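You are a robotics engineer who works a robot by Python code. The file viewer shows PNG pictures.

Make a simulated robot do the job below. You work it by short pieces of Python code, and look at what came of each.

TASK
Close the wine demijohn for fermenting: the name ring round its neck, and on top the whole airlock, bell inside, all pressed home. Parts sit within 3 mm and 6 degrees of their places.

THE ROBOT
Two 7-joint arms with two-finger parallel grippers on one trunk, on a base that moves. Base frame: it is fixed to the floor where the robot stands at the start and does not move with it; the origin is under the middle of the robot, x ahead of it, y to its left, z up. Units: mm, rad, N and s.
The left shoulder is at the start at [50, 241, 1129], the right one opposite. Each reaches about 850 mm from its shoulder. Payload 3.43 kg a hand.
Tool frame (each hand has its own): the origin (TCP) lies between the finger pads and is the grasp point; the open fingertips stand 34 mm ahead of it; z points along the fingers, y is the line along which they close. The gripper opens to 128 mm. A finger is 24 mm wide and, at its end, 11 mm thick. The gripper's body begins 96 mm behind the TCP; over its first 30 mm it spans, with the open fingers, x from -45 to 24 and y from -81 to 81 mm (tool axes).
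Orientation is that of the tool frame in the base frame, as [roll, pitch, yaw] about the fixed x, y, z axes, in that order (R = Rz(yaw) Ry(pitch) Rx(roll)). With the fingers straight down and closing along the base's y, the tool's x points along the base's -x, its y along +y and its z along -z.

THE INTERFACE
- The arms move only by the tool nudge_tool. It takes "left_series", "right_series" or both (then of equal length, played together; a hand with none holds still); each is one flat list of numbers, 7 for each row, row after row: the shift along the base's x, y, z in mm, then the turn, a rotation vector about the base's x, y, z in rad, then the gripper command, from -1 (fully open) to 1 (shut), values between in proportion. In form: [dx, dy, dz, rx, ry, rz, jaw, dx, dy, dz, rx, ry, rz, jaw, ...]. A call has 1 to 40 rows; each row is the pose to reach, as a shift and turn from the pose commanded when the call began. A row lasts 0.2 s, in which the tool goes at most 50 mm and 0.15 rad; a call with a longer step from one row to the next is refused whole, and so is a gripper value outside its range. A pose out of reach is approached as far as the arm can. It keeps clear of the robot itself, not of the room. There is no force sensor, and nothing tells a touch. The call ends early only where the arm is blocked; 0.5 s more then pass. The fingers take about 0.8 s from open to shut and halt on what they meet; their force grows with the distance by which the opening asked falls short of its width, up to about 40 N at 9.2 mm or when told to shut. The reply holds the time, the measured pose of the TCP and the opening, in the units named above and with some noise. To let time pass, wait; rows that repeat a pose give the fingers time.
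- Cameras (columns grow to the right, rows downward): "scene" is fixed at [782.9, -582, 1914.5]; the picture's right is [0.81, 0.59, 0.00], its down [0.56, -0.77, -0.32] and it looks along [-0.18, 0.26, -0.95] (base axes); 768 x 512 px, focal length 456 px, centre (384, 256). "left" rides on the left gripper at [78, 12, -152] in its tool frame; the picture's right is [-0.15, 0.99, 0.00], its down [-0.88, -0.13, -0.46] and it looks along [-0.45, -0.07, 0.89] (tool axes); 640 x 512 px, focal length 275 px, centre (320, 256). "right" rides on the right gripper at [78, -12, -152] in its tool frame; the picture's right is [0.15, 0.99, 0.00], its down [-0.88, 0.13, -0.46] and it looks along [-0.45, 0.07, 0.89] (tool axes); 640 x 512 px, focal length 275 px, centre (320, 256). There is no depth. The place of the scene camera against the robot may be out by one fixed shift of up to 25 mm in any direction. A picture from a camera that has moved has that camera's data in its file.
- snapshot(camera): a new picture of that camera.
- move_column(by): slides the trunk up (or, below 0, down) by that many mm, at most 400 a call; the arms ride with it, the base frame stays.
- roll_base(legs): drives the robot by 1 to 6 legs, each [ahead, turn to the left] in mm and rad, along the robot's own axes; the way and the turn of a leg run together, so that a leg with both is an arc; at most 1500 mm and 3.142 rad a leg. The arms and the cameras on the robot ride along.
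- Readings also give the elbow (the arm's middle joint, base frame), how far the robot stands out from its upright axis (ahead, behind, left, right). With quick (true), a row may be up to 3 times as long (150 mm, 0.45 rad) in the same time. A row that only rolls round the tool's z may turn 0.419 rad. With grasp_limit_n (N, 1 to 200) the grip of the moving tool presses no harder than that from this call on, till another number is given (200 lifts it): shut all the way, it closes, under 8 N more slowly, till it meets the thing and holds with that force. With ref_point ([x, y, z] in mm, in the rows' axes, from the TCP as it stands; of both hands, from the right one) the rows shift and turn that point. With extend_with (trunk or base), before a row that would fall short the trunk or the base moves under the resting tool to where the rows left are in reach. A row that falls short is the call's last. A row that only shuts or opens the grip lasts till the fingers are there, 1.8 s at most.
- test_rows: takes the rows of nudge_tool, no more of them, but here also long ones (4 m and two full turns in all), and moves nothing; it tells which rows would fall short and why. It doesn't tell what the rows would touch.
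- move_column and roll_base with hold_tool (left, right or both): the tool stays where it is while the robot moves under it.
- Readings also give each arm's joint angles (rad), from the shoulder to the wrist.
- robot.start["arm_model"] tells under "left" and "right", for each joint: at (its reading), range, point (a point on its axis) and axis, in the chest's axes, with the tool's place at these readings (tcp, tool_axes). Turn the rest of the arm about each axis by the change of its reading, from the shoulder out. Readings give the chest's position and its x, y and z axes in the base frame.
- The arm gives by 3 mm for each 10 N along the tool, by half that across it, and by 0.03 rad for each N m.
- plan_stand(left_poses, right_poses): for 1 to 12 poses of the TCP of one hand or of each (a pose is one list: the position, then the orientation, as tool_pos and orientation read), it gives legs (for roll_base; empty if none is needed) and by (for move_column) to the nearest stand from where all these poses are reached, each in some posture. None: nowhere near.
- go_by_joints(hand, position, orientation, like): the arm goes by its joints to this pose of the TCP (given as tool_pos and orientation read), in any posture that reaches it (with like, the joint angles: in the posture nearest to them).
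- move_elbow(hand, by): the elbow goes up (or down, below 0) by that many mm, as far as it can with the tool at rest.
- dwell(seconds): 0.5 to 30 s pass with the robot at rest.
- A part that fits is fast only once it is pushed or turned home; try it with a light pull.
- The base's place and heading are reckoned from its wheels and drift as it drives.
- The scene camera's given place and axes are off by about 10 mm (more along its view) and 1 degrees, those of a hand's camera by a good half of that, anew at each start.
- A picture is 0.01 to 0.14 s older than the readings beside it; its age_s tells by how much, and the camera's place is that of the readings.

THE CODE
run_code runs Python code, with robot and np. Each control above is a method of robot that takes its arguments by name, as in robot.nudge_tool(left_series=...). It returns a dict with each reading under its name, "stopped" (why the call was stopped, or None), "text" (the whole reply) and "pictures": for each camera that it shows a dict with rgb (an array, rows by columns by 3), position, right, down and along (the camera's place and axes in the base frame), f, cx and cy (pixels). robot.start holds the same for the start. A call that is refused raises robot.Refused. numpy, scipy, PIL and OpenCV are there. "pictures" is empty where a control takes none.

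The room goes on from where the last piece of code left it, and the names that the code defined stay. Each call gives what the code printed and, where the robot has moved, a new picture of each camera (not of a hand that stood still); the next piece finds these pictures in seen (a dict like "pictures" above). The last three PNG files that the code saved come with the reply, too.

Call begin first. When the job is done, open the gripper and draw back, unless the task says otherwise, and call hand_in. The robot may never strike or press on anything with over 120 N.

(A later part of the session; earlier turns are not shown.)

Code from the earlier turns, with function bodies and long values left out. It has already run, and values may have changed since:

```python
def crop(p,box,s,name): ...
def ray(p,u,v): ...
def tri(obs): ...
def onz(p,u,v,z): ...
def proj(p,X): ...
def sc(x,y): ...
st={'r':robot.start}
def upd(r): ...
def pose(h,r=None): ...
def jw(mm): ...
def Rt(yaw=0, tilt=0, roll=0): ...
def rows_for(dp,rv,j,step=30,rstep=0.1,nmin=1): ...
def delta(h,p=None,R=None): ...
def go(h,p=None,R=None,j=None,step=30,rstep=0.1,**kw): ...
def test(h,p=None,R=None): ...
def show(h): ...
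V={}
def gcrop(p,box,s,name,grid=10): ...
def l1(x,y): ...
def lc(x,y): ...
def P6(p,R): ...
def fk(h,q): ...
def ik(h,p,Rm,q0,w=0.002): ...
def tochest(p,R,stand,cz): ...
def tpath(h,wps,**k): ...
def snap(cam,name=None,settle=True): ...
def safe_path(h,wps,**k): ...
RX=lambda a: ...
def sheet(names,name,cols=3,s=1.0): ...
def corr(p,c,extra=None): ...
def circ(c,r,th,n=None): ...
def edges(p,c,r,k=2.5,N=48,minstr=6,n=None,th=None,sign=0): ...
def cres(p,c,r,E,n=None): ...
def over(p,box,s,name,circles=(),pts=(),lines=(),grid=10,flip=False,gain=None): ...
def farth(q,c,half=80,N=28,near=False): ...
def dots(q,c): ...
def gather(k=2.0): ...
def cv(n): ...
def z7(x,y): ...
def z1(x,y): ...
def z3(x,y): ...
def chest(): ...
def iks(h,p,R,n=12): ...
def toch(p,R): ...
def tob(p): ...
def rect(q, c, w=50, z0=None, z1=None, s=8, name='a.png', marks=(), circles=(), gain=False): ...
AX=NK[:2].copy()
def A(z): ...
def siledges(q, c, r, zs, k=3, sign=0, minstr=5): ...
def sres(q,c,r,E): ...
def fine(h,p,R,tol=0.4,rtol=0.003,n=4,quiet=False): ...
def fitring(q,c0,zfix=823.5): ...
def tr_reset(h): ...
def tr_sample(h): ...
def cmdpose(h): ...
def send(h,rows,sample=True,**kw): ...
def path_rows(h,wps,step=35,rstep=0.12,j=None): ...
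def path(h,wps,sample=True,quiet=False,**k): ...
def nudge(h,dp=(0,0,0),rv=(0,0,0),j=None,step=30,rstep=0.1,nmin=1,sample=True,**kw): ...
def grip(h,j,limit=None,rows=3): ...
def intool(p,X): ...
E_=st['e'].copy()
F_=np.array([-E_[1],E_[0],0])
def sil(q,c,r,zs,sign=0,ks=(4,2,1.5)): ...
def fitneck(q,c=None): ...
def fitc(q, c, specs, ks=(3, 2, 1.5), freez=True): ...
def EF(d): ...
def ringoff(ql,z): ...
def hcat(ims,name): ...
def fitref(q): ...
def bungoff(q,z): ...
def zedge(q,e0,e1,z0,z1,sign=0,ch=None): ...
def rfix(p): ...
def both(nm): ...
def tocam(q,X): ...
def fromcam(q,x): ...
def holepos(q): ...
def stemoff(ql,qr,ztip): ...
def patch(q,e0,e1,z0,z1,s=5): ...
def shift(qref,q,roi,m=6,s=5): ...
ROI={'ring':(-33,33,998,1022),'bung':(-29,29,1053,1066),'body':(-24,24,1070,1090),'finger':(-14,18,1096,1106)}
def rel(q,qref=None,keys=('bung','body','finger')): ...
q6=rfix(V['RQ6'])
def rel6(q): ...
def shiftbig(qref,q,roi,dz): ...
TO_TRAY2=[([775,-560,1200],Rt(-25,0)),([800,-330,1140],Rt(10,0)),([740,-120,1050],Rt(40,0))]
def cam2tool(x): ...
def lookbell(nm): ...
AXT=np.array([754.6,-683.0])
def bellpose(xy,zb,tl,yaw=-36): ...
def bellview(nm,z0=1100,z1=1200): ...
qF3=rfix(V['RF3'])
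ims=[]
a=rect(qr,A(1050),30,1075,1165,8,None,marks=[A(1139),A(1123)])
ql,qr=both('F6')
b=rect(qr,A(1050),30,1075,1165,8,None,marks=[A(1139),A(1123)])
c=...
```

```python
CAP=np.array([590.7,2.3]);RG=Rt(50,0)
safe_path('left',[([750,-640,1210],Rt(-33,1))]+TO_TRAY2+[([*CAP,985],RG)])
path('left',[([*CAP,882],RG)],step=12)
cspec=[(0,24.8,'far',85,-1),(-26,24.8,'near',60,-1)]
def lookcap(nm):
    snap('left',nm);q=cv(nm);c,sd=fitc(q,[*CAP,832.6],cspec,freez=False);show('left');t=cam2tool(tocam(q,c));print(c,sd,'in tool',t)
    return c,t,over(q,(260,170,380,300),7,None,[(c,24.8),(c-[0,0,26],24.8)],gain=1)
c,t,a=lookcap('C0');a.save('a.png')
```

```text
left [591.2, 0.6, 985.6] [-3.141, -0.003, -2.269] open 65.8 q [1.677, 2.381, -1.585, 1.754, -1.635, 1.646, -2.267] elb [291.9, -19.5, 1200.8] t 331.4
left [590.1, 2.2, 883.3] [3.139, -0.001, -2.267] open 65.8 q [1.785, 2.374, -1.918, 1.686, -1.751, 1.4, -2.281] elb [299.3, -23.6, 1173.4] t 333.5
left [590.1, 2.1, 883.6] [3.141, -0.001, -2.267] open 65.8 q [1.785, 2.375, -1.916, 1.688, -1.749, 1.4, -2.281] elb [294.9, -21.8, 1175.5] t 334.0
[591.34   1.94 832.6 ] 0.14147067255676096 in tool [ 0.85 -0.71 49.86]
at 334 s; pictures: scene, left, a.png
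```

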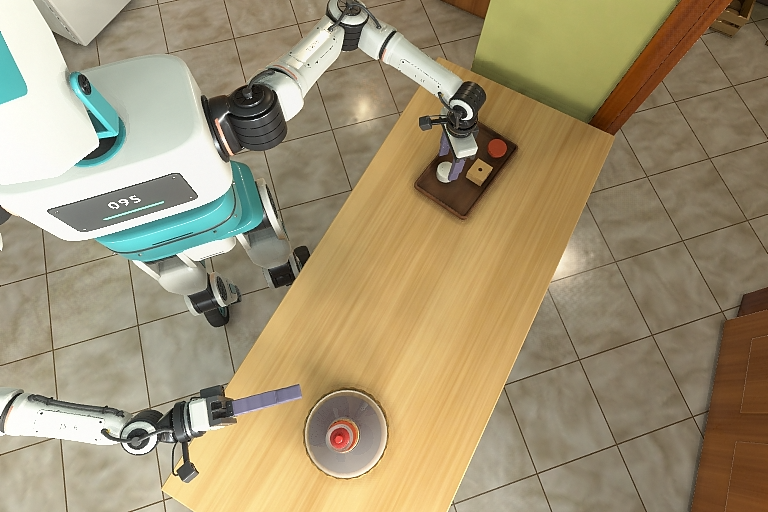

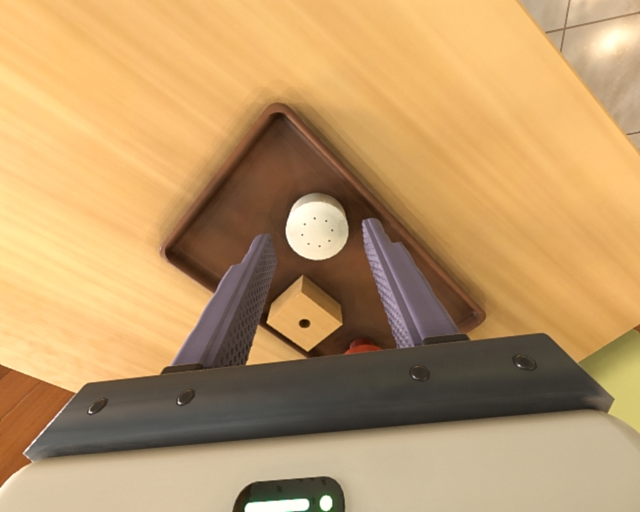

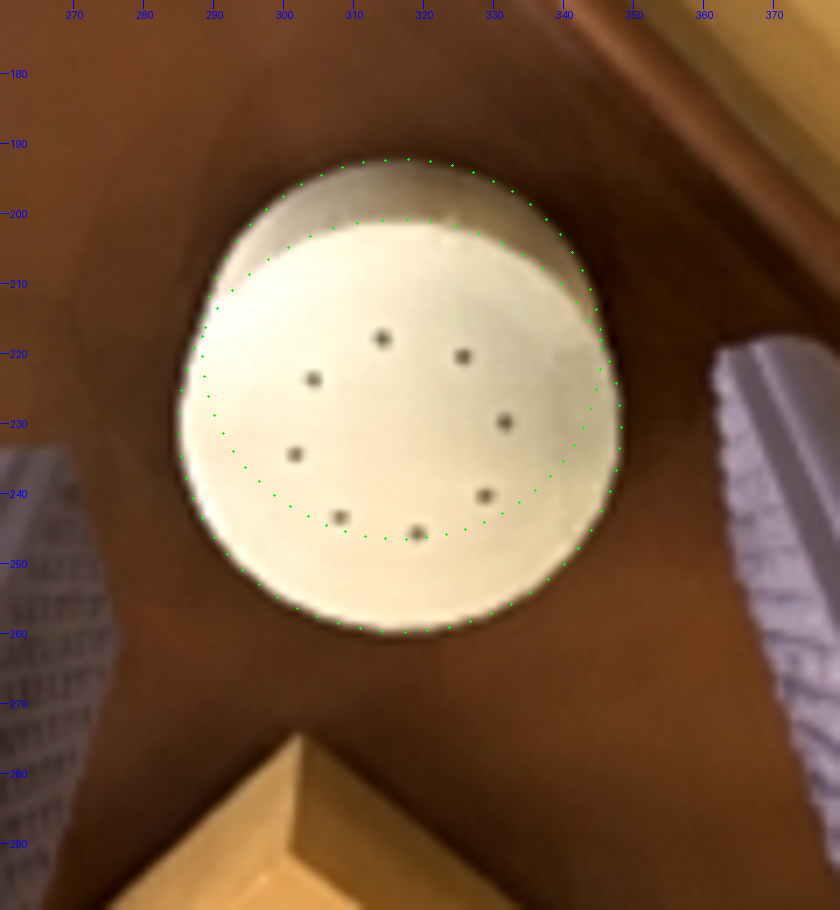

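```python
q=cv('C0')
for z in (806,815,820): print(z,onz(q,341,172,z),onz(q,379,210,z))
print('rim corner',tri([(cv('C0'),276,106),(cv('B2'),406,53),(cv('B0'),393,64)]))
```

```text
806 [547.65 -10.7  806.  ] [548.88  35.51 806.  ]
815 [546.94 -12.27 815.  ] [548.12  32.12 815.  ]
820 [546.55 -13.14 820.  ] [547.7   30.24 820.  ]
rim corner (array([543.97, -77.25, 820.15]), array([0.81, 0.86, 0.32]))
at 334 s; pictures: none, as the robot has not moved
```

```python
RG=Rt(42,0);CAP=np.array([590.8,2.0])
grip('left',jw(60))
path('left',[([*CAP,870],RG)],step=5,rstep=0.06)
c,t,a=lookcap('C1')
assert np.linalg.norm(t[:2])<2.5
nudge('left',RG.apply([0.7*t[0],0.7*t[1],0])+[0,0,-22.5],step=4)
c,t,a=lookcap('C2')
grip('left',1.0,limit=30)
c,t,b=lookcap('C3');hcat([a,b],'a.png')
capC=tocam(cv('C3'),c);capbC=tocam(cv('C3'),c-[0,0,26])
```

```text
left [590.0, 2.1, 883.6] [3.141, -0.001, -2.267] open 59.8 q [1.785, 2.375, -1.916, 1.688, -1.749, 1.4, -2.281] elb [294.9, -21.8, 1175.5] t 335.2
left [591.0, 2.7, 869.4] [-3.138, -0.006, -2.407] open 59.8 q [1.785, 2.365, -1.96, 1.665, -1.742, 1.353, -2.429] elb [297.8, -22.3, 1174.6] t 336.1
left [591.0, 2.7, 869.8] [-3.138, -0.004, -2.407] open 59.8 q [1.785, 2.365, -1.958, 1.665, -1.742, 1.353, -2.428] elb [297.8, -22.3, 1174.6] t 336.6
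[590.47   1.99 832.6 ] 0.13867189534763777 in tool [ 0.98 -0.33 37.46]
left [590.5, 1.0, 847.8] [-3.136, -0.004, -2.408] open 59.8 q [1.815, 2.358, -2.025, 1.641, -1.763, 1.309, -2.429] elb [300.9, -22.1, 1165.0] t 338.8
[591.24   2.44 832.6 ] 0.19113277307786086 in tool [ 0.45  0.04 14.81]
left [590.5, 1.0, 847.7] [-3.137, -0.006, -2.405] open 48.3 q [1.815, 2.358, -2.025, 1.641, -1.763, 1.307, -2.429] elb [300.9, -22.1, 1165.0] t 340.1
left [590.5, 1.0, 847.7] [-3.136, -0.004, -2.406] open 48.3 q [1.815, 2.358, -2.025, 1.641, -1.763, 1.307, -2.429] elb [300.9, -22.1, 1165.0] t 340.6
[591.13   2.57 832.6 ] 0.2344135241816901 in tool [ 0.45  0.21 14.7 ]
at 341 s; pictures: scene, left, a.png
```

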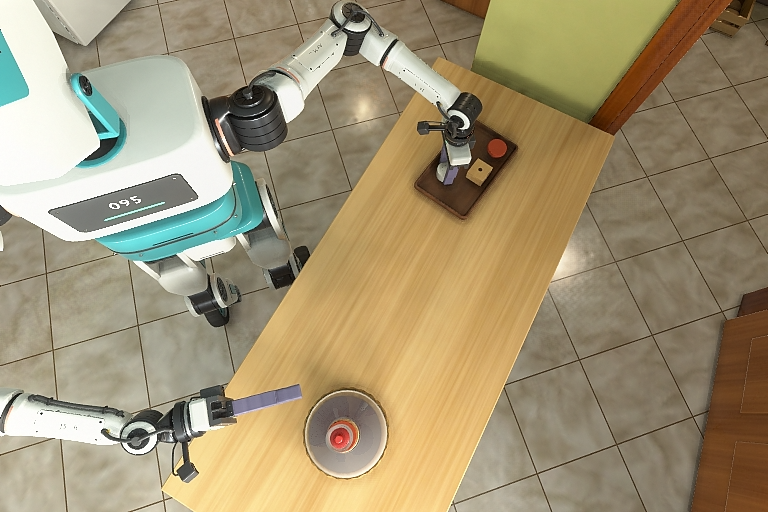

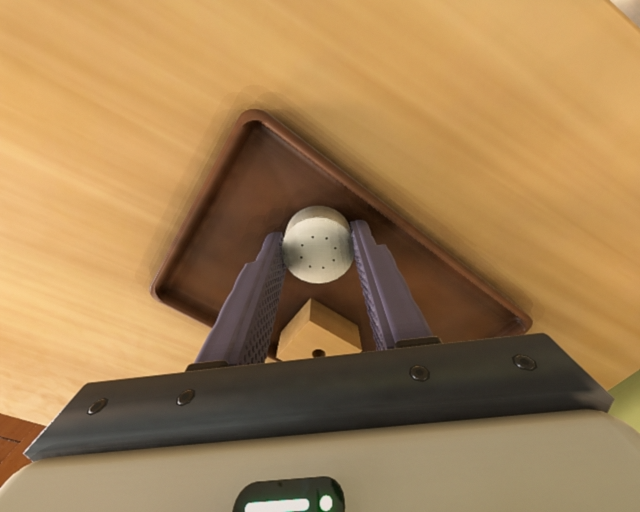

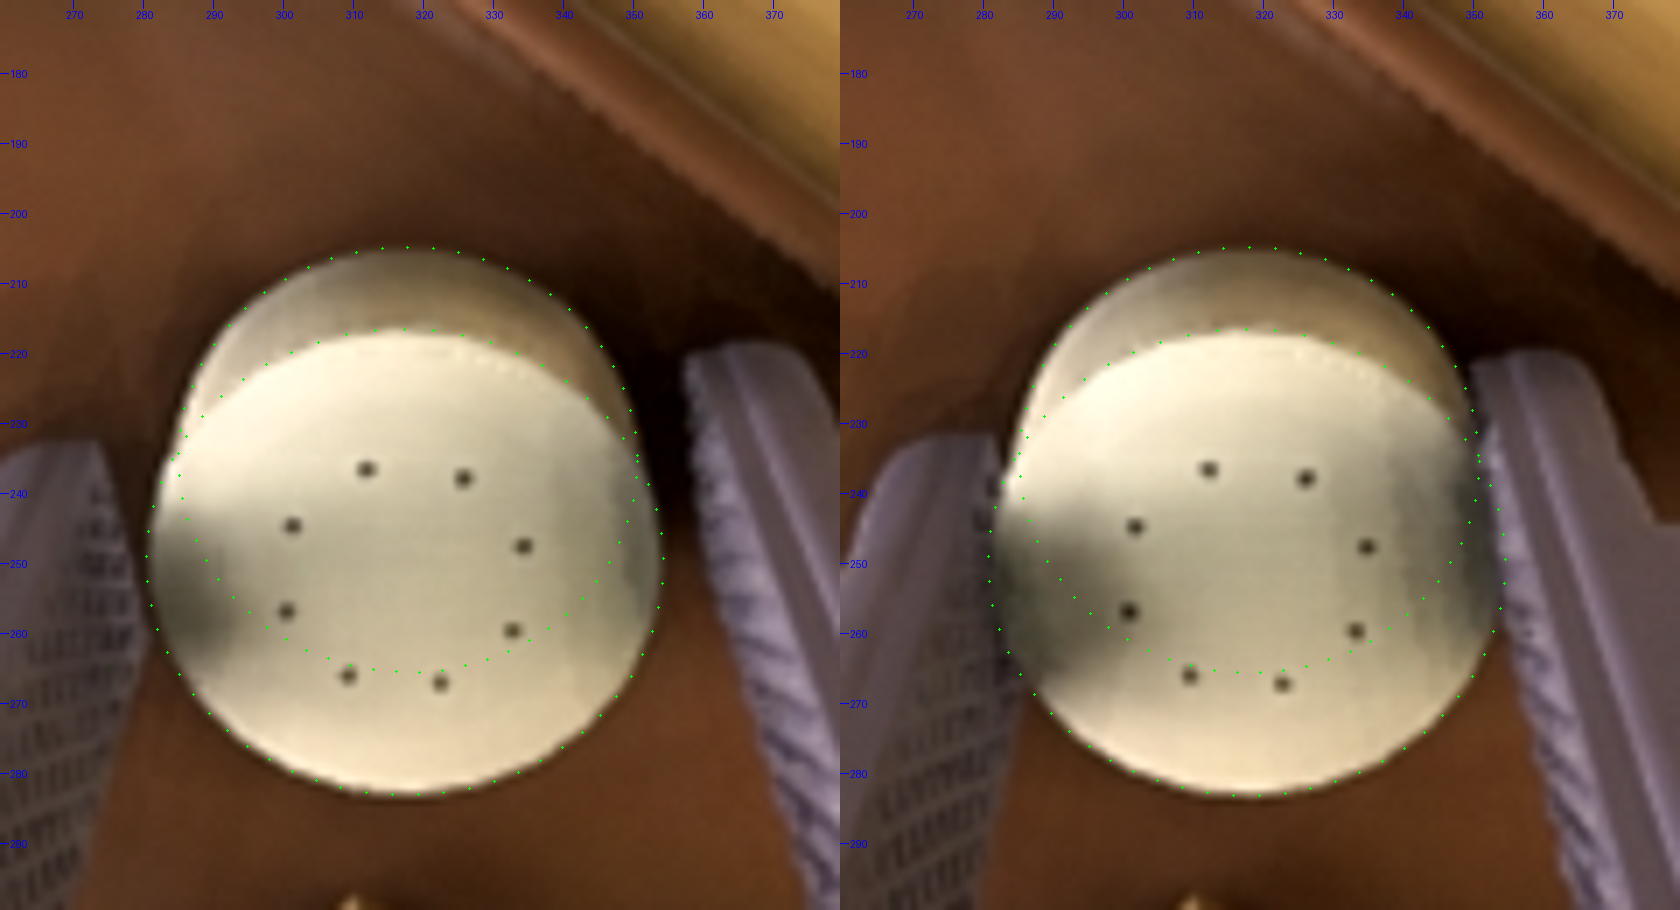

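```python
nudge('left',[0,0,25],step=6)
path('left',[([*CAP,990],RG)],step=18)
RP=Rt(-38,0)
safe_path('left',[([740,-120,1090],Rt(35,0)),([800,-330,1160],Rt(10,0)),([770,-520,1205],Rt(-20,0)),([745,-610,1207],Rt(-32,0))])
safe_path('left',[([*AXT,1205],RP)],step=15)
def capview(nm,z0=1110,z1=1205):
    ql,qr=both(nm);n=fitref(ql);print('left: cap bottom',EF(fromcam(ql,capbC)[:2]-n),'top',EF(fromcam(ql,capC)[:2]-n),fromcam(ql,capbC)[2],rel6(qr))
    return rect(qr,A(1050),35,z0,z1,9,None,marks=[A(1139),A(1123)]),over(ql,(265,170,375,290),7,None,[([*n,1138],20.85),([*n,1085.5],20.85),([*n,1062.3],25.8)],gain=1)
hcat(capview('D0'),'b.png')
```

```text
left [592.5, 3.9, 989.9] [-3.137, -0.004, -2.407] open 48.3 q [1.674, 2.379, -1.587, 1.742, -1.628, 1.637, -2.414] elb [294.3, -19.8, 1207.5] t 343.7
left [746.8, -609.6, 1207.4] [3.141, 0.006, 2.584] open 48.3 q [2.018, 0.543, -1.649, 1.035, -1.318, 1.892, -2.55] elb [613.7, -361.5, 1341.4] t 348.8
left [754.2, -681.3, 1203.7] [-3.141, 0.003, 2.479] open 48.3 q [1.965, 0.234, -1.656, 0.593, -1.36, 1.89, -2.794] elb [584.6, -448.3, 1341.5] t 350.3
left [754.5, -681.2, 1203.4] [-3.141, 0.003, 2.479] open 48.3 q [1.965, 0.234, -1.656, 0.593, -1.36, 1.888, -2.794] elb [584.6, -448.3, 1341.5] t 350.8
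left: cap bottom [-1.86  0.56] top [-2.06  0.44] 1162.196354241311  ring [-0.08  0.1 ] bungL [-0.03  0.03] bungR [-0.05  0.07]
at 351 s; pictures: scene, left, b.png
```

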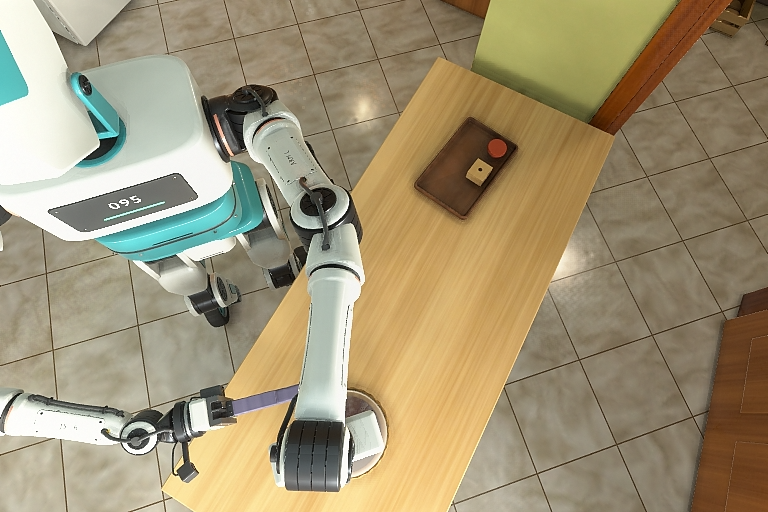

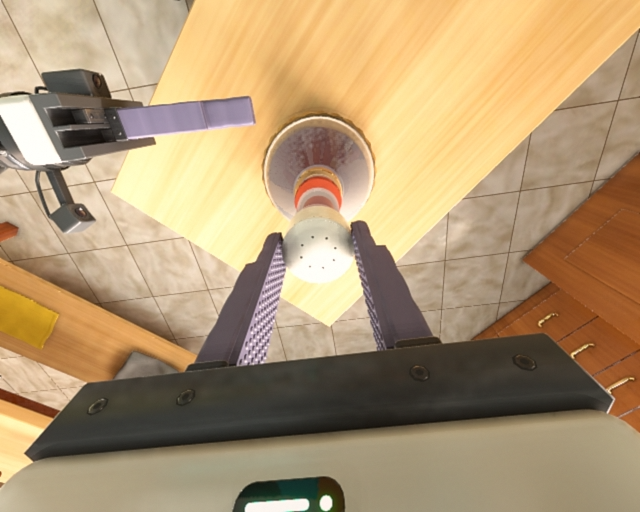

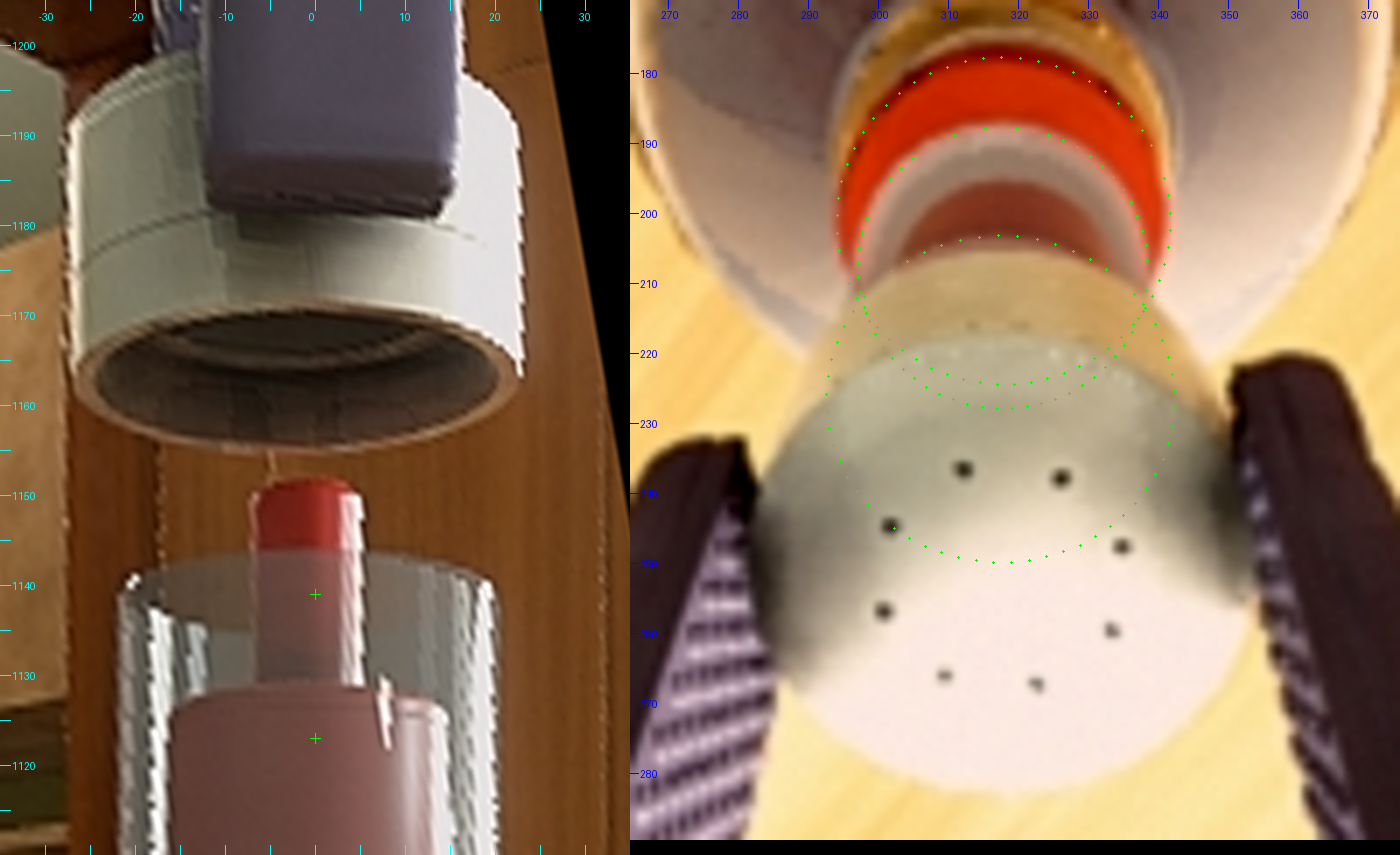

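```python
nudge('left',1.1*E_-0.5*F_+[0,0,-19.5],step=3)
hcat(capview('D1',1100,1190),'b.png')
```

```text
left [755.2, -684.3, 1184.4] [3.141, 0.004, 2.481] open 48.3 q [1.936, 0.255, -1.656, 0.644, -1.363, 1.855, -2.768] elb [591.1, -448.5, 1332.7] t 353.0
left: cap bottom [ 1.52 -1.25] top [ 1.36 -1.39] 1145.0719371262321  ring [-0.13  0.17] bungL [ 0. -0.] bungR [-0.03  0.02]
at 353 s; pictures: scene, left, b.png
```

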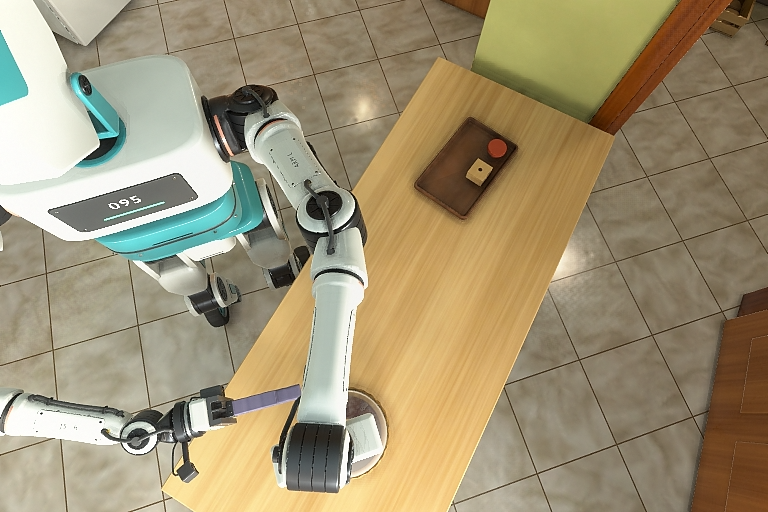

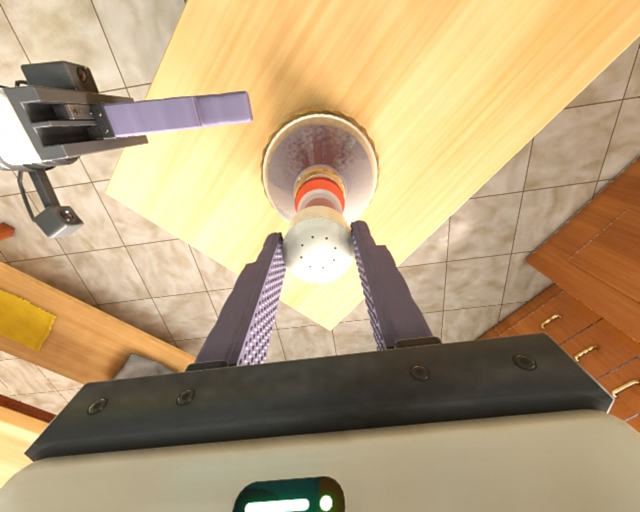

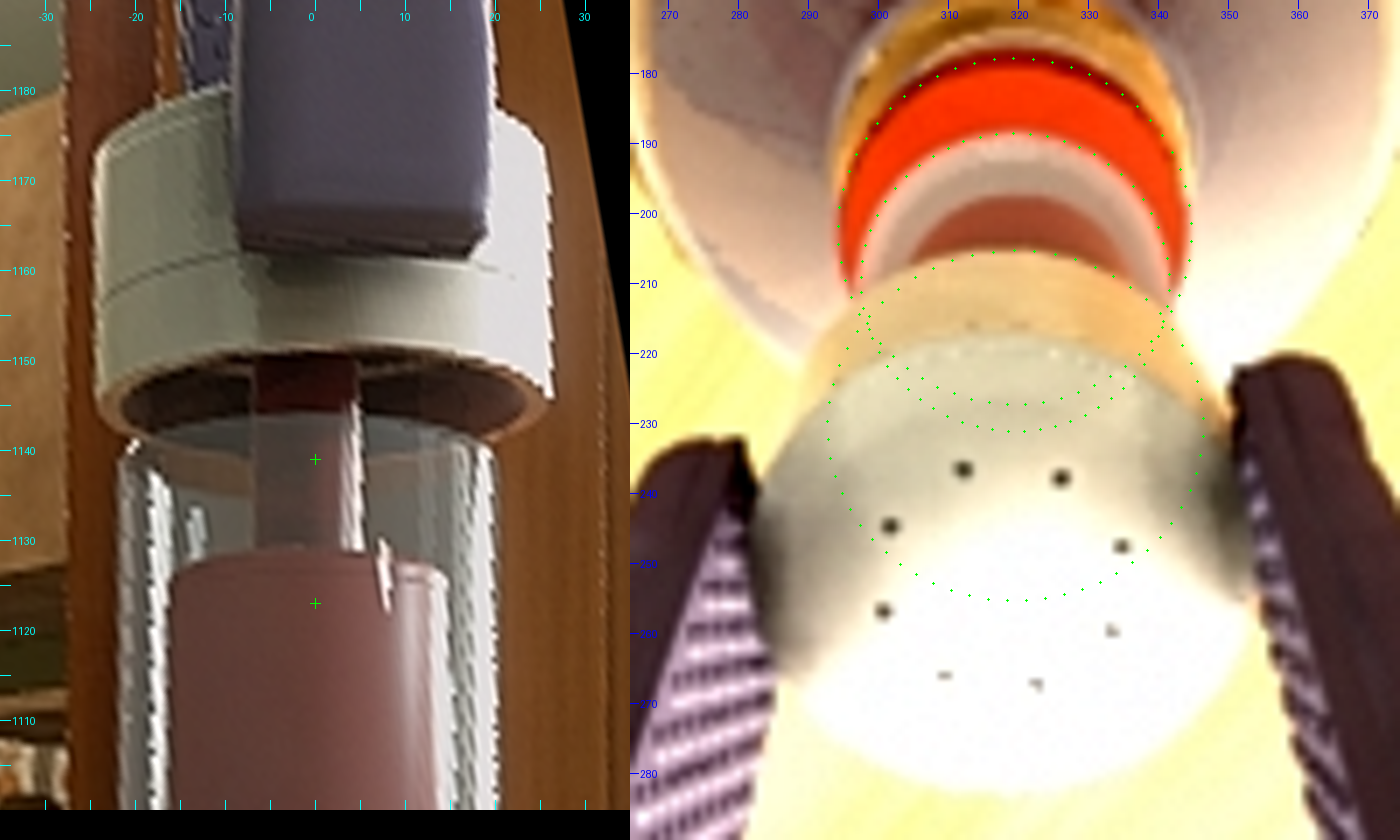

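```python
def capnum(nm,zb):
    ql,qr=both(nm);n=fitref(ql);o=EF(fromcam(ql,capbC)[:2]-n)
    s_=sil(qr,AX,25.2,np.arange(zb+5,zb+20,1.),-1,ks=(3,2,1.5))
    print('left',o,'right cap',s_,'z',fromcam(ql,capbC)[2]);return o,s_[0]+0.7,ql,qr
o,e,ql,qr=capnum('D2',1144)
for i in range(4):
    if abs(e)<0.45 and abs(o[1])<0.45: break
    nudge('left',-0.6*e*E_-0.6*o[1]*F_+[0,0,-1.0 if i<2 else 0],nmin=2)
    o,e,ql,qr=capnum('D2%d'%i,1143)
rect(qr,A(1050),35,1100,1190,9,'b.png',marks=[A(1139),A(1123)])
```

```text
left [755.2, -684.3, 1184.5] [3.141, 0.004, 2.481] open 48.3 q [1.937, 0.255, -1.656, 0.644, -1.363, 1.855, -2.768] elb [591.1, -448.5, 1332.7] t 353.5
left [ 1.43 -1.24] right cap [ 0.79 25.19  0.17 30.  ] z 1145.1659929857956
left [755.0, -683.2, 1184.4] [3.141, 0.004, 2.481] open 48.3 q [1.936, 0.264, -1.655, 0.656, -1.361, 1.854, -2.763] elb [593.4, -446.3, 1331.5] t 354.4
left [0.33 0.14] right cap [-0.05 25.08  0.15 30.  ] z 1143.3505177436796
left [754.5, -683.1, 1182.5] [-3.141, 0.003, 2.479] open 48.3 q [1.934, 0.269, -1.655, 0.67, -1.361, 1.85, -2.756] elb [595.5, -445.1, 1331.2] t 355.6
left [-0.26  0.13] right cap [-0.68 25.09  0.17 30.  ] z 1141.1303325254594
at 356 s; pictures: scene, b.png
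```

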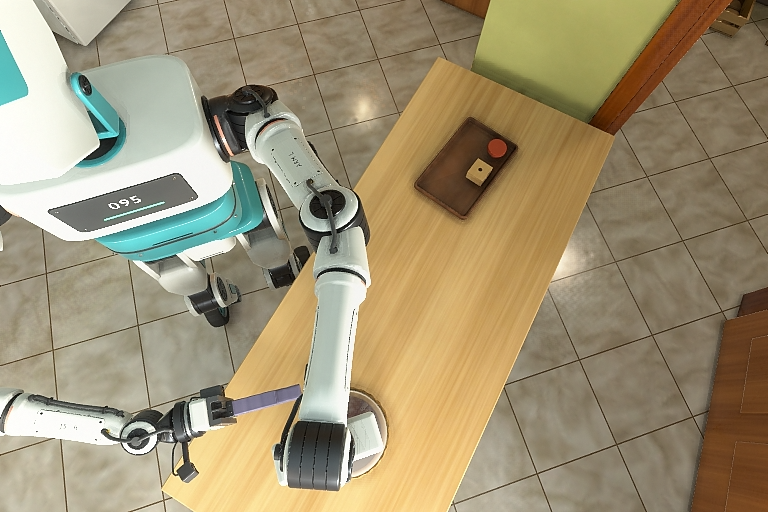

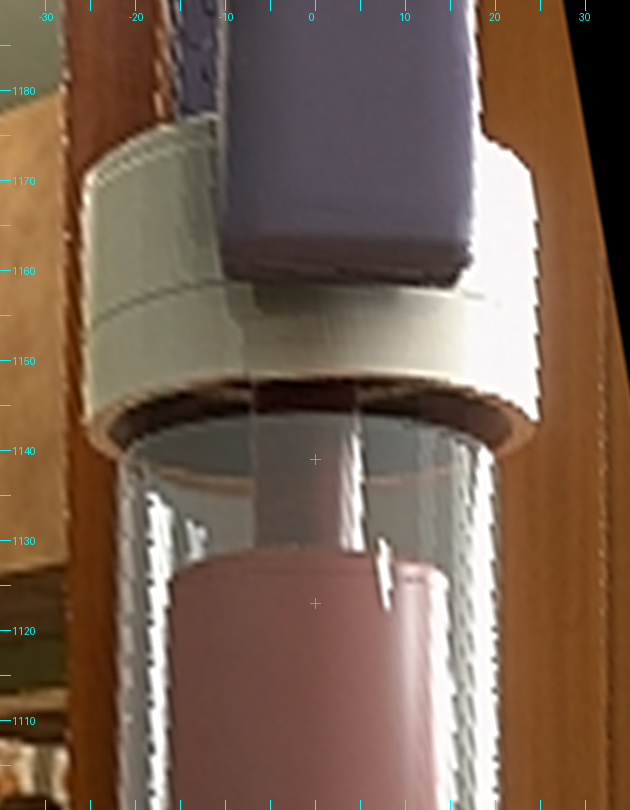

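```python
qD=qr;zc0=cmdpose('left')[0][2]
def capshift(qr,dz): 
    a=shiftbig(qD,qr,(-29,-15,1138,1176),dz);return a
def mon(nm,dz):
    ql,qr=both(nm);n=fitref(ql)
    print('  cmd dz %.1f'%(cmdpose('left')[0][2]-zc0),'cap',capshift(qr,dz),'left',EF(fromcam(ql,capbC)[:2]-n),rel6(qr),'body',shift(qD,qr,(-24,24,1070,1090))-shift(qD,qr,ROI['ring']))
    return ql,qr
tot=0;ims=[]
for i,dz in enumerate([-3,-3,-3,-3]):
    nudge('left',[0,0,dz],step=1,sample=False);tot+=dz
    ql,qr=mon('D3%d'%i,tot)
    ims.append(rect(qr,A(1050),30,1105,1180,7,None,marks=[A(1139),A(1123)]))
    if shift(q6,qr,ROI['ring'])[0]>0.2: break
hcat(ims,'b.png')
```

```text
left [753.7, -683.3, 1179.9] [-3.141, 0.003, 2.479] open 48.3 q [1.93, 0.278, -1.655, 0.686, -1.361, 1.845, -2.749] elb [593.7, -441.8, 1330.2] t 357.2
  cmd dz -3.0 cap [-0.4 -2.6] left [-1.13  0.39]  ring [-0.14  0.18] bungL [-0. -0.] bungR [-0.04  0.01] body [-0. -0.]
left [754.4, -682.2, 1177.2] [3.141, 0.002, 2.481] open 48.3 q [1.927, 0.283, -1.655, 0.7, -1.361, 1.84, -2.74] elb [595.3, -441.0, 1331.6] t 358.4
  cmd dz -6.0 cap [-0.6 -5.6] left [-1.17 -0.05]  ring [-0.13  0.18] bungL [-0.01 -0.01] bungR [-0.04  0.02] body [-0.01 -0.  ]
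left [754.2, -682.2, 1173.7] [-3.141, 0.003, 2.481] open 48.3 q [1.922, 0.288, -1.655, 0.71, -1.363, 1.833, -2.737] elb [598.0, -437.1, 1325.6] t 359.8
  cmd dz -9.0 cap [-0.4 -9.4] left [-0.95  0.02]  ring [-0.14  0.18] bungL [ 0.01 -0.  ] bungR [-0.05  0.03] body [-0.01 -0.01]
left [754.6, -682.4, 1171.4] [-3.141, 0.003, 2.481] open 48.3 q [1.918, 0.293, -1.655, 0.719, -1.363, 1.829, -2.733] elb [600.0, -437.8, 1324.3] t 361.1
  cmd dz -12.0 cap [ -0.4 -12. ] left [-0.7  -0.15]  ring [-0.13  0.18] bungL [0. 0.] bungR [-0.04  0.01] body [-0.01 -0.  ]
at 361 s; pictures: scene, left, b.png
```

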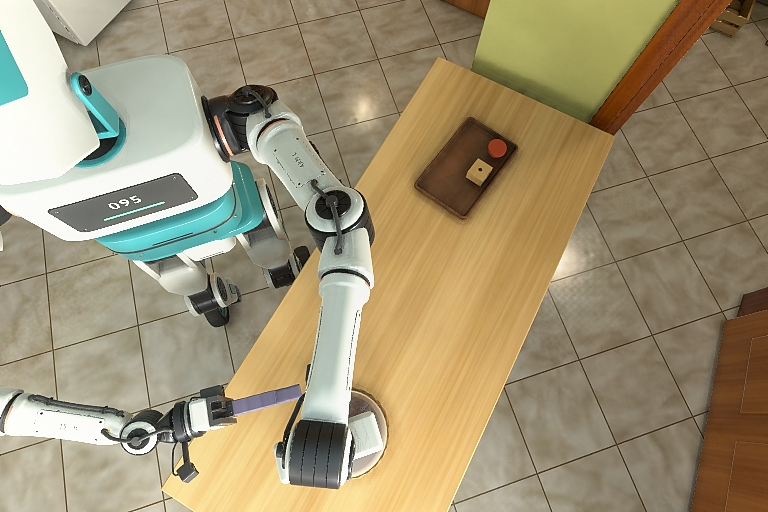

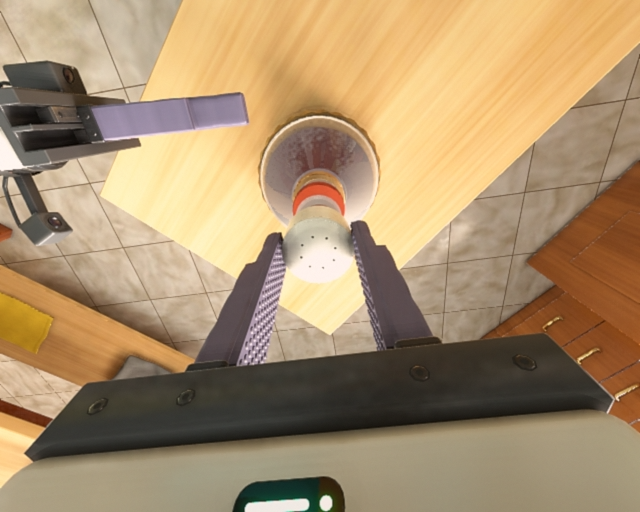

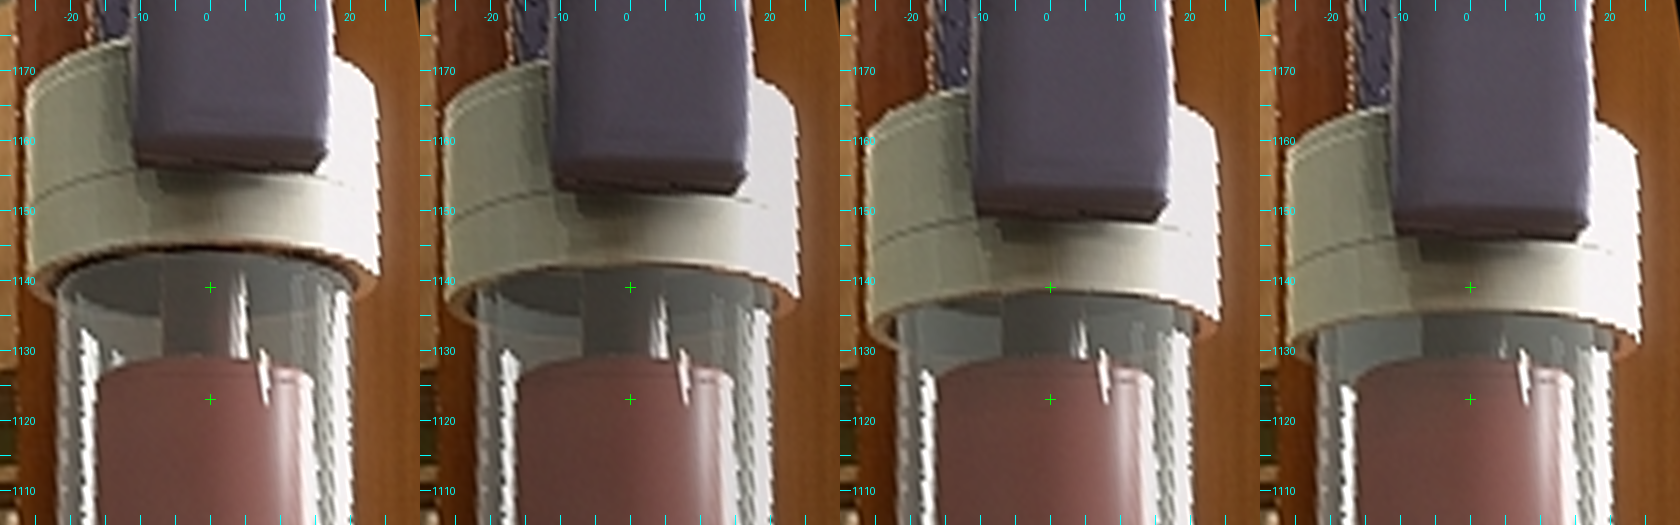

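```python
qD3=qr
ims=[]
for i,(dz,de) in enumerate([(-2,0.3),(-2,0),(-2,0),(-2,0),(-1.5,0)]):
    nudge('left',de*E_+[0,0,dz],step=1,sample=False);tot+=dz
    ql,qr=mon('D4%d'%i,-13)
    print('   cap vs body',shift(qD3,qr,(-29,-15,1126,1164))-shift(qD3,qr,(-24,24,1070,1090)),shift(qD3,qr,(-10,28,1127,1141))-shift(qD3,qr,(-24,24,1070,1090)))
    ims.append(rect(qr,A(1050),30,1105,1180,6,None,marks=[A(1139),A(1123)]))
    if shift(q6,qr,ROI['ring'])[0]>0.55: break
hcat(ims,'b.png')
```

```text
left [754.9, -682.6, 1170.7] [-3.141, 0.003, 2.481] open 48.3 q [1.916, 0.291, -1.655, 0.716, -1.365, 1.827, -2.735] elb [598.9, -441.2, 1326.7] t 362.3
  cmd dz -14.0 cap [  0.2 -13. ] left [-0.21  0.09]  ring [-0.08  0.15] bungL [-0.03 -0.01] bungR [-0.05  0.05] body [-0.06 -0.03]
   cap vs body [ 0.45 -1.01] [ 0.35 -0.85]
left [754.7, -682.5, 1170.7] [-3.141, 0.004, 2.481] open 48.3 q [1.915, 0.293, -1.655, 0.717, -1.365, 1.826, -2.733] elb [599.0, -438.9, 1327.3] t 363.4
  cmd dz -16.0 cap [  0.2 -13.2] left [-0.37  0.02]  ring [0.13 0.1 ] bungL [-0.01 -0.05] bungR [-0.03  0.06] body [-0.05 -0.06]
   cap vs body [ 0.34 -1.13] [ 0.29 -0.95]
left [754.3, -682.0, 1170.5] [-3.141, 0.006, 2.481] open 48.3 q [1.915, 0.295, -1.655, 0.723, -1.365, 1.826, -2.73] elb [600.4, -437.3, 1323.1] t 364.5
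  cmd dz -18.0 cap [  0.2 -13.4] left [-0.97 -0.25]  ring [ 0.43 -0.18] bungL [-0.01 -0.12] bungR [-0.04  0.05] body [-0.22 -0.07]
   cap vs body [ 0.03 -0.98] [ 0.01 -0.83]
left [754.4, -682.0, 1170.4] [-3.14, 0.004, 2.481] open 48.3 q [1.915, 0.293, -1.655, 0.716, -1.365, 1.826, -2.735] elb [595.8, -437.2, 1327.3] t 365.5
  cmd dz -20.0 cap [  0.4 -13.8] left [-0.89 -0.21]  ring [ 0.64 -0.42] bungL [ 0.01 -0.16] bungR [-0.07 -0.1 ] body [-0.14 -0.19]
   cap vs body [ 0.05 -1.14] [ 0.07 -0.91]
at 366 s; pictures: scene, b.png
```

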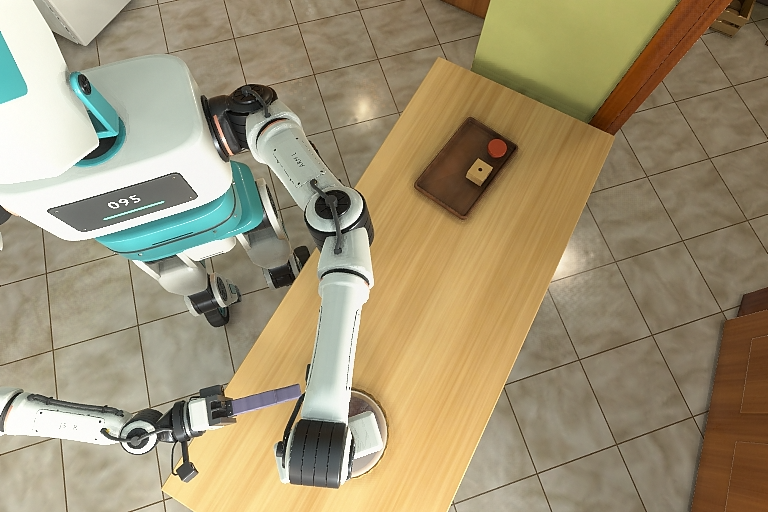

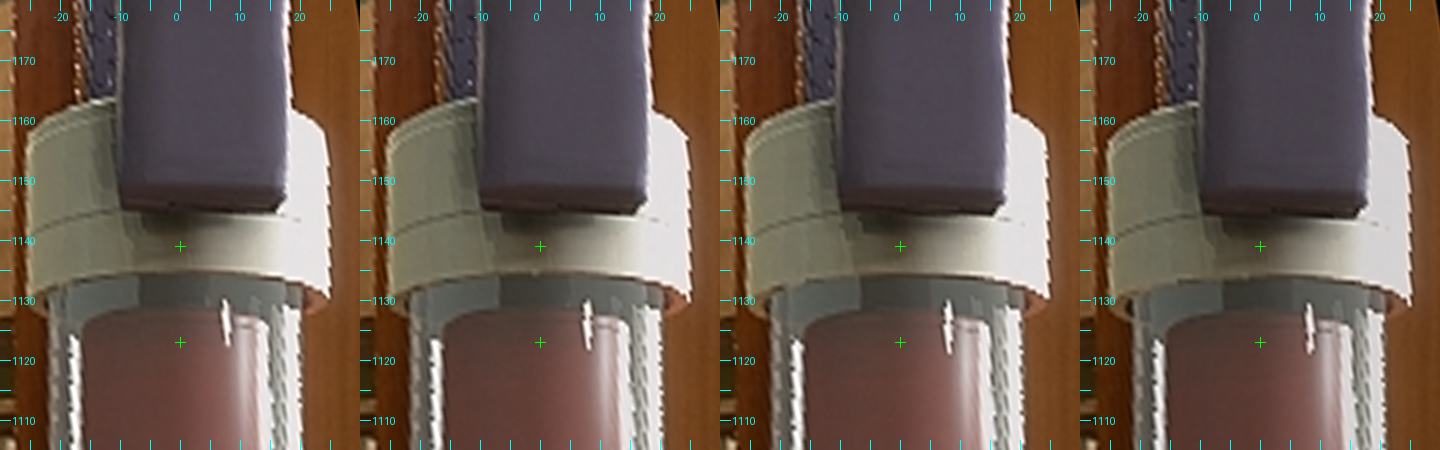

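```python
qD4=qr
grip('left',jw(70))
ql,qr=both('D5');print(rel6(qr),'cap vs body',shift(qD3,qr,(-10,28,1127,1141))-shift(qD3,qr,(-24,24,1070,1090)))
nudge('left',[0,0,42],step=6)
ql,qr=both('D6');print(rel6(qr),'cap vs body',shift(qD3,qr,(-10,28,1127,1141))-shift(qD3,qr,(-24,24,1070,1090)),'body',shift(qD,qr,(-24,24,1070,1090))-shift(qD,qr,ROI['ring']))
qD6=qr
rect(qr,A(1050),45,995,1175,6,'b.png')
```

```text
left [755.4, -682.9, 1163.5] [3.14, -0.003, 2.481] open 70.4 q [1.904, 0.293, -1.656, 0.723, -1.367, 1.822, -2.731] elb [597.5, -441.4, 1323.3] t 366.7
left [755.4, -682.9, 1163.6] [3.14, -0.003, 2.481] open 70.4 q [1.904, 0.293, -1.656, 0.721, -1.365, 1.822, -2.731] elb [597.5, -441.4, 1323.3] t 367.2
 ring [-0.19  0.06] bungL [-0.  -0.1] bungR [-0.05 -0.01] cap vs body [ 0.3  -1.14]
left [754.9, -683.6, 1204.1] [3.141, -0.003, 2.483] open 70.4 q [1.962, 0.202, -1.653, 0.536, -1.37, 1.902, -2.82] elb [581.0, -459.1, 1340.2] t 369.5
 ring [-0.1   0.12] bungL [-0.04 -0.11] bungR [-0.04 -0.08] cap vs body [ 0.13 -0.87] body [-0.05 -0.13]
at 370 s; pictures: scene, left, b.png
```

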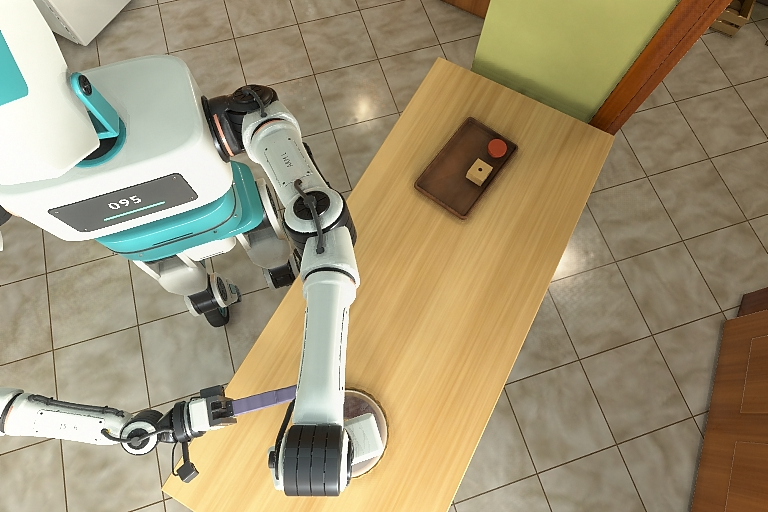

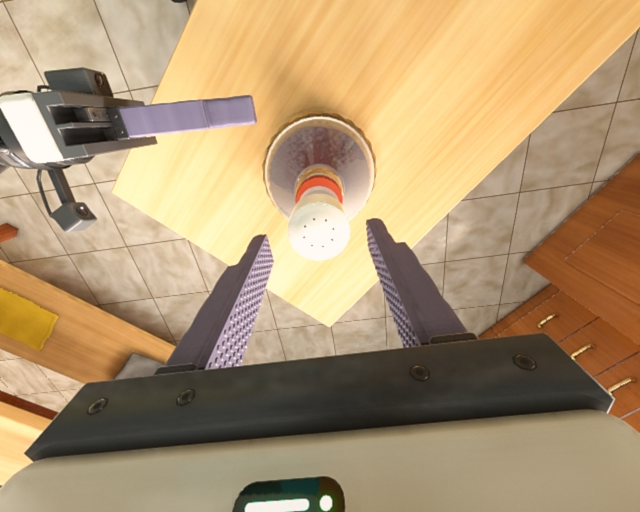

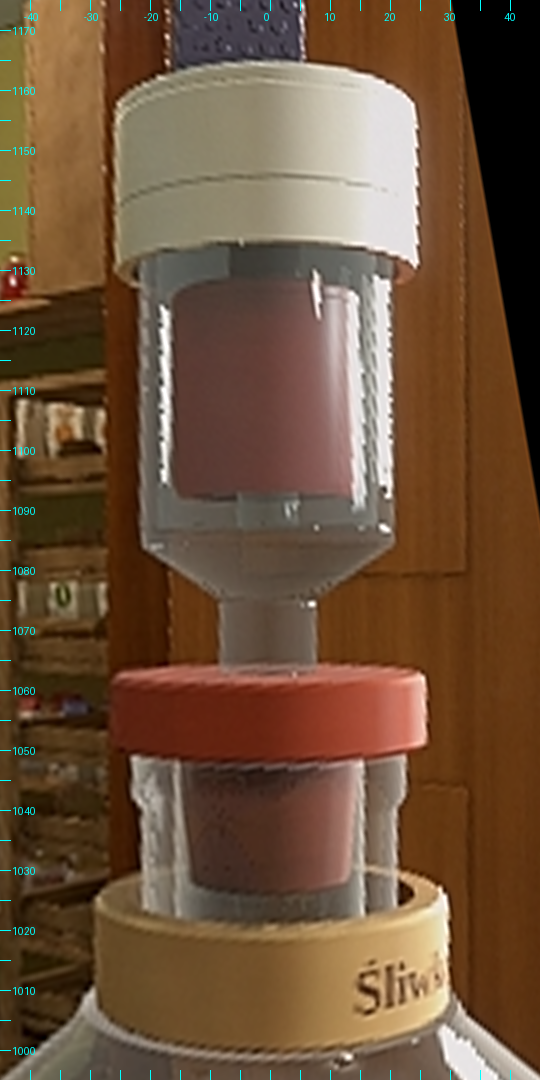

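```python
grip('left',jw(62))
nudge('left',[0,0,zc0-12-cmdpose('left')[0][2]],step=5)
for i in range(5):
    ql,qr=both('H0%d'%i);o=EF(fromcam(ql,capbC)[:2]-fitref(ql))-[-0.5,-0.1];print(o)
    if abs(o[0])<1.0 and abs(o[1])<0.4: break
    nudge('left',-0.5*o[0]*E_-0.55*o[1]*F_,nmin=2)
grip('left',1.0,limit=12)
def state(qr):
    r0=shift(qD6,qr,ROI['ring'])
    return 'gauge %s bung %s body %s cap %s'%(r0,shift(qD6,qr,ROI['bungR'])-r0,shift(qD6,qr,(-24,24,1070,1090))-r0,shift(qD6,qr,(-10,28,1126,1139))-r0)
snap('right','RH1');print(state(rfix(V['RH1'])))
for i,dz in enumerate([1.2,1.0]):
    nudge('left',[0,0,dz],step=1,sample=False)
    snap('right','RH2%d'%i);print(st['r']['left_tool_pos'],state(rfix(V['RH2%d'%i])))
```

```text
left [754.9, -683.6, 1204.1] [3.141, -0.003, 2.483] open 61.5 q [1.962, 0.204, -1.653, 0.536, -1.37, 1.902, -2.82] elb [581.0, -459.1, 1340.2] t 372.0
left [755.0, -684.3, 1172.2] [3.141, -0.005, 2.483] open 61.5 q [1.915, 0.281, -1.649, 0.698, -1.37, 1.84, -2.742] elb [598.8, -441.2, 1325.5] t 374.2
[-0.99 -0.13]
left [754.9, -684.3, 1172.3] [3.141, -0.003, 2.483] open 48.6 q [1.915, 0.281, -1.649, 0.698, -1.37, 1.84, -2.742] elb [598.8, -441.2, 1325.5] t 376.2
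gauge [-0.    0.05] bung [-0.03 -0.01] body [ 0.01 -0.02] cap [ 0.04 -0.03]
[754.0, -681.7, 1172.3] gauge [-0.08  0.03] bung [0.03 0.72] body [0.03 0.68] cap [0.13 0.71]
[754.4, -682.6, 1174.3] gauge [-0.08  0.07] bung [0.2  2.12] body [0.27 2.1 ] cap [0.34 2.22]
at 379 s; pictures: scene, left
```

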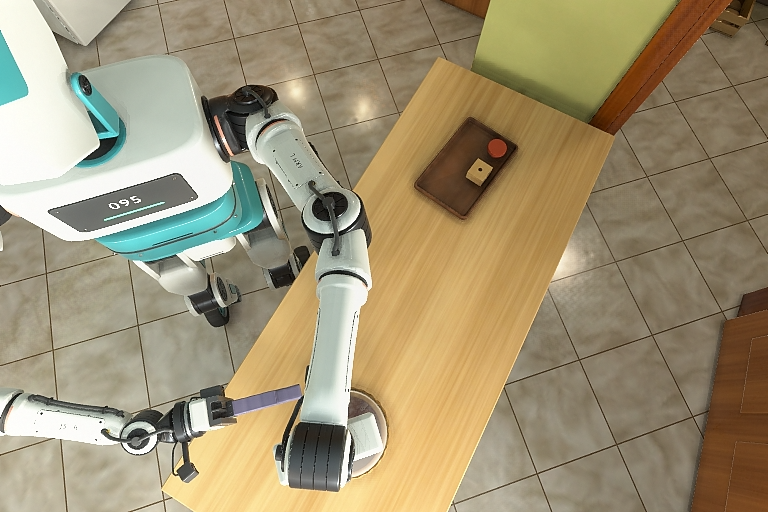

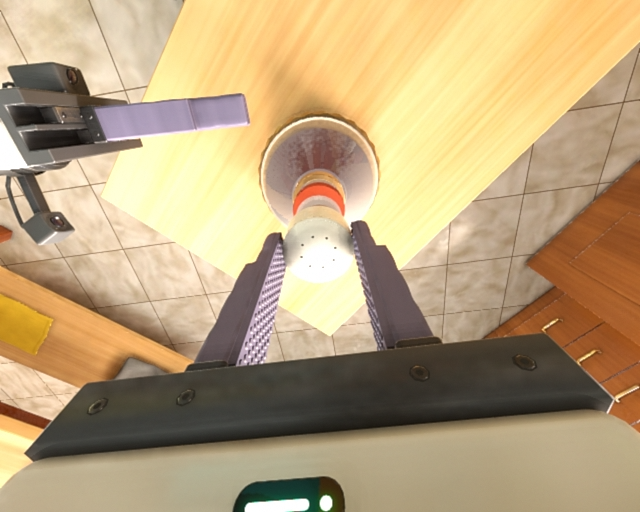

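```python
nudge('left',[0,0,3],step=1,sample=False)
snap('right','RH3');print(state(rfix(V['RH3'])))
nudge('left',[0,0,-4],step=1,sample=False)
snap('right','RH4');print(state(rfix(V['RH4'])))
nudge('left',[0,0,-1.3],step=1,sample=False)
snap('right','RH5');print(state(rfix(V['RH5'])))
grip('left',jw(80))
snap('right','RH6');print(state(rfix(V['RH6'])))
def flpose(tl,dE=0,dF=0,dz=0,ahead=22):
    R=Rt(-40,tl);return np.r_[AXT,1056.3]+dE*E_+dF*F_+[0,0,dz]-R.apply([0,0,ahead]),R
print(flpose(28)[0],cmdpose('left')[0])
print(tpath('left',[flpose(28,dz=85),flpose(28)],step=10))
```

```text
gauge [-0.07  0.07] bung [0.38 4.18] body [0.41 3.99] cap [0.45 4.32]
gauge [-0.08  0.09] bung [0.45 1.08] body [0.52 1.05] cap [0.61 1.01]
gauge [0.04 0.03] bung [0.51 0.05] body [ 0.58 -0.01] cap [ 0.69 -0.15]
left [755.5, -682.6, 1170.3] [3.141, -0.003, 2.483] open 79.7 q [1.913, 0.279, -1.648, 0.691, -1.372, 1.84, -2.745] elb [598.6, -443.1, 1324.5] t 383.9
gauge [-0.02  0.02] bung [0.53 0.05] body [0.58 0.01] cap [ 0.61 -0.06]
[ 746.69 -676.36 1075.72] [ 755.06 -682.81 1171.27]
(14, 'every row is in reach')
at 384 s; pictures: scene, left
```

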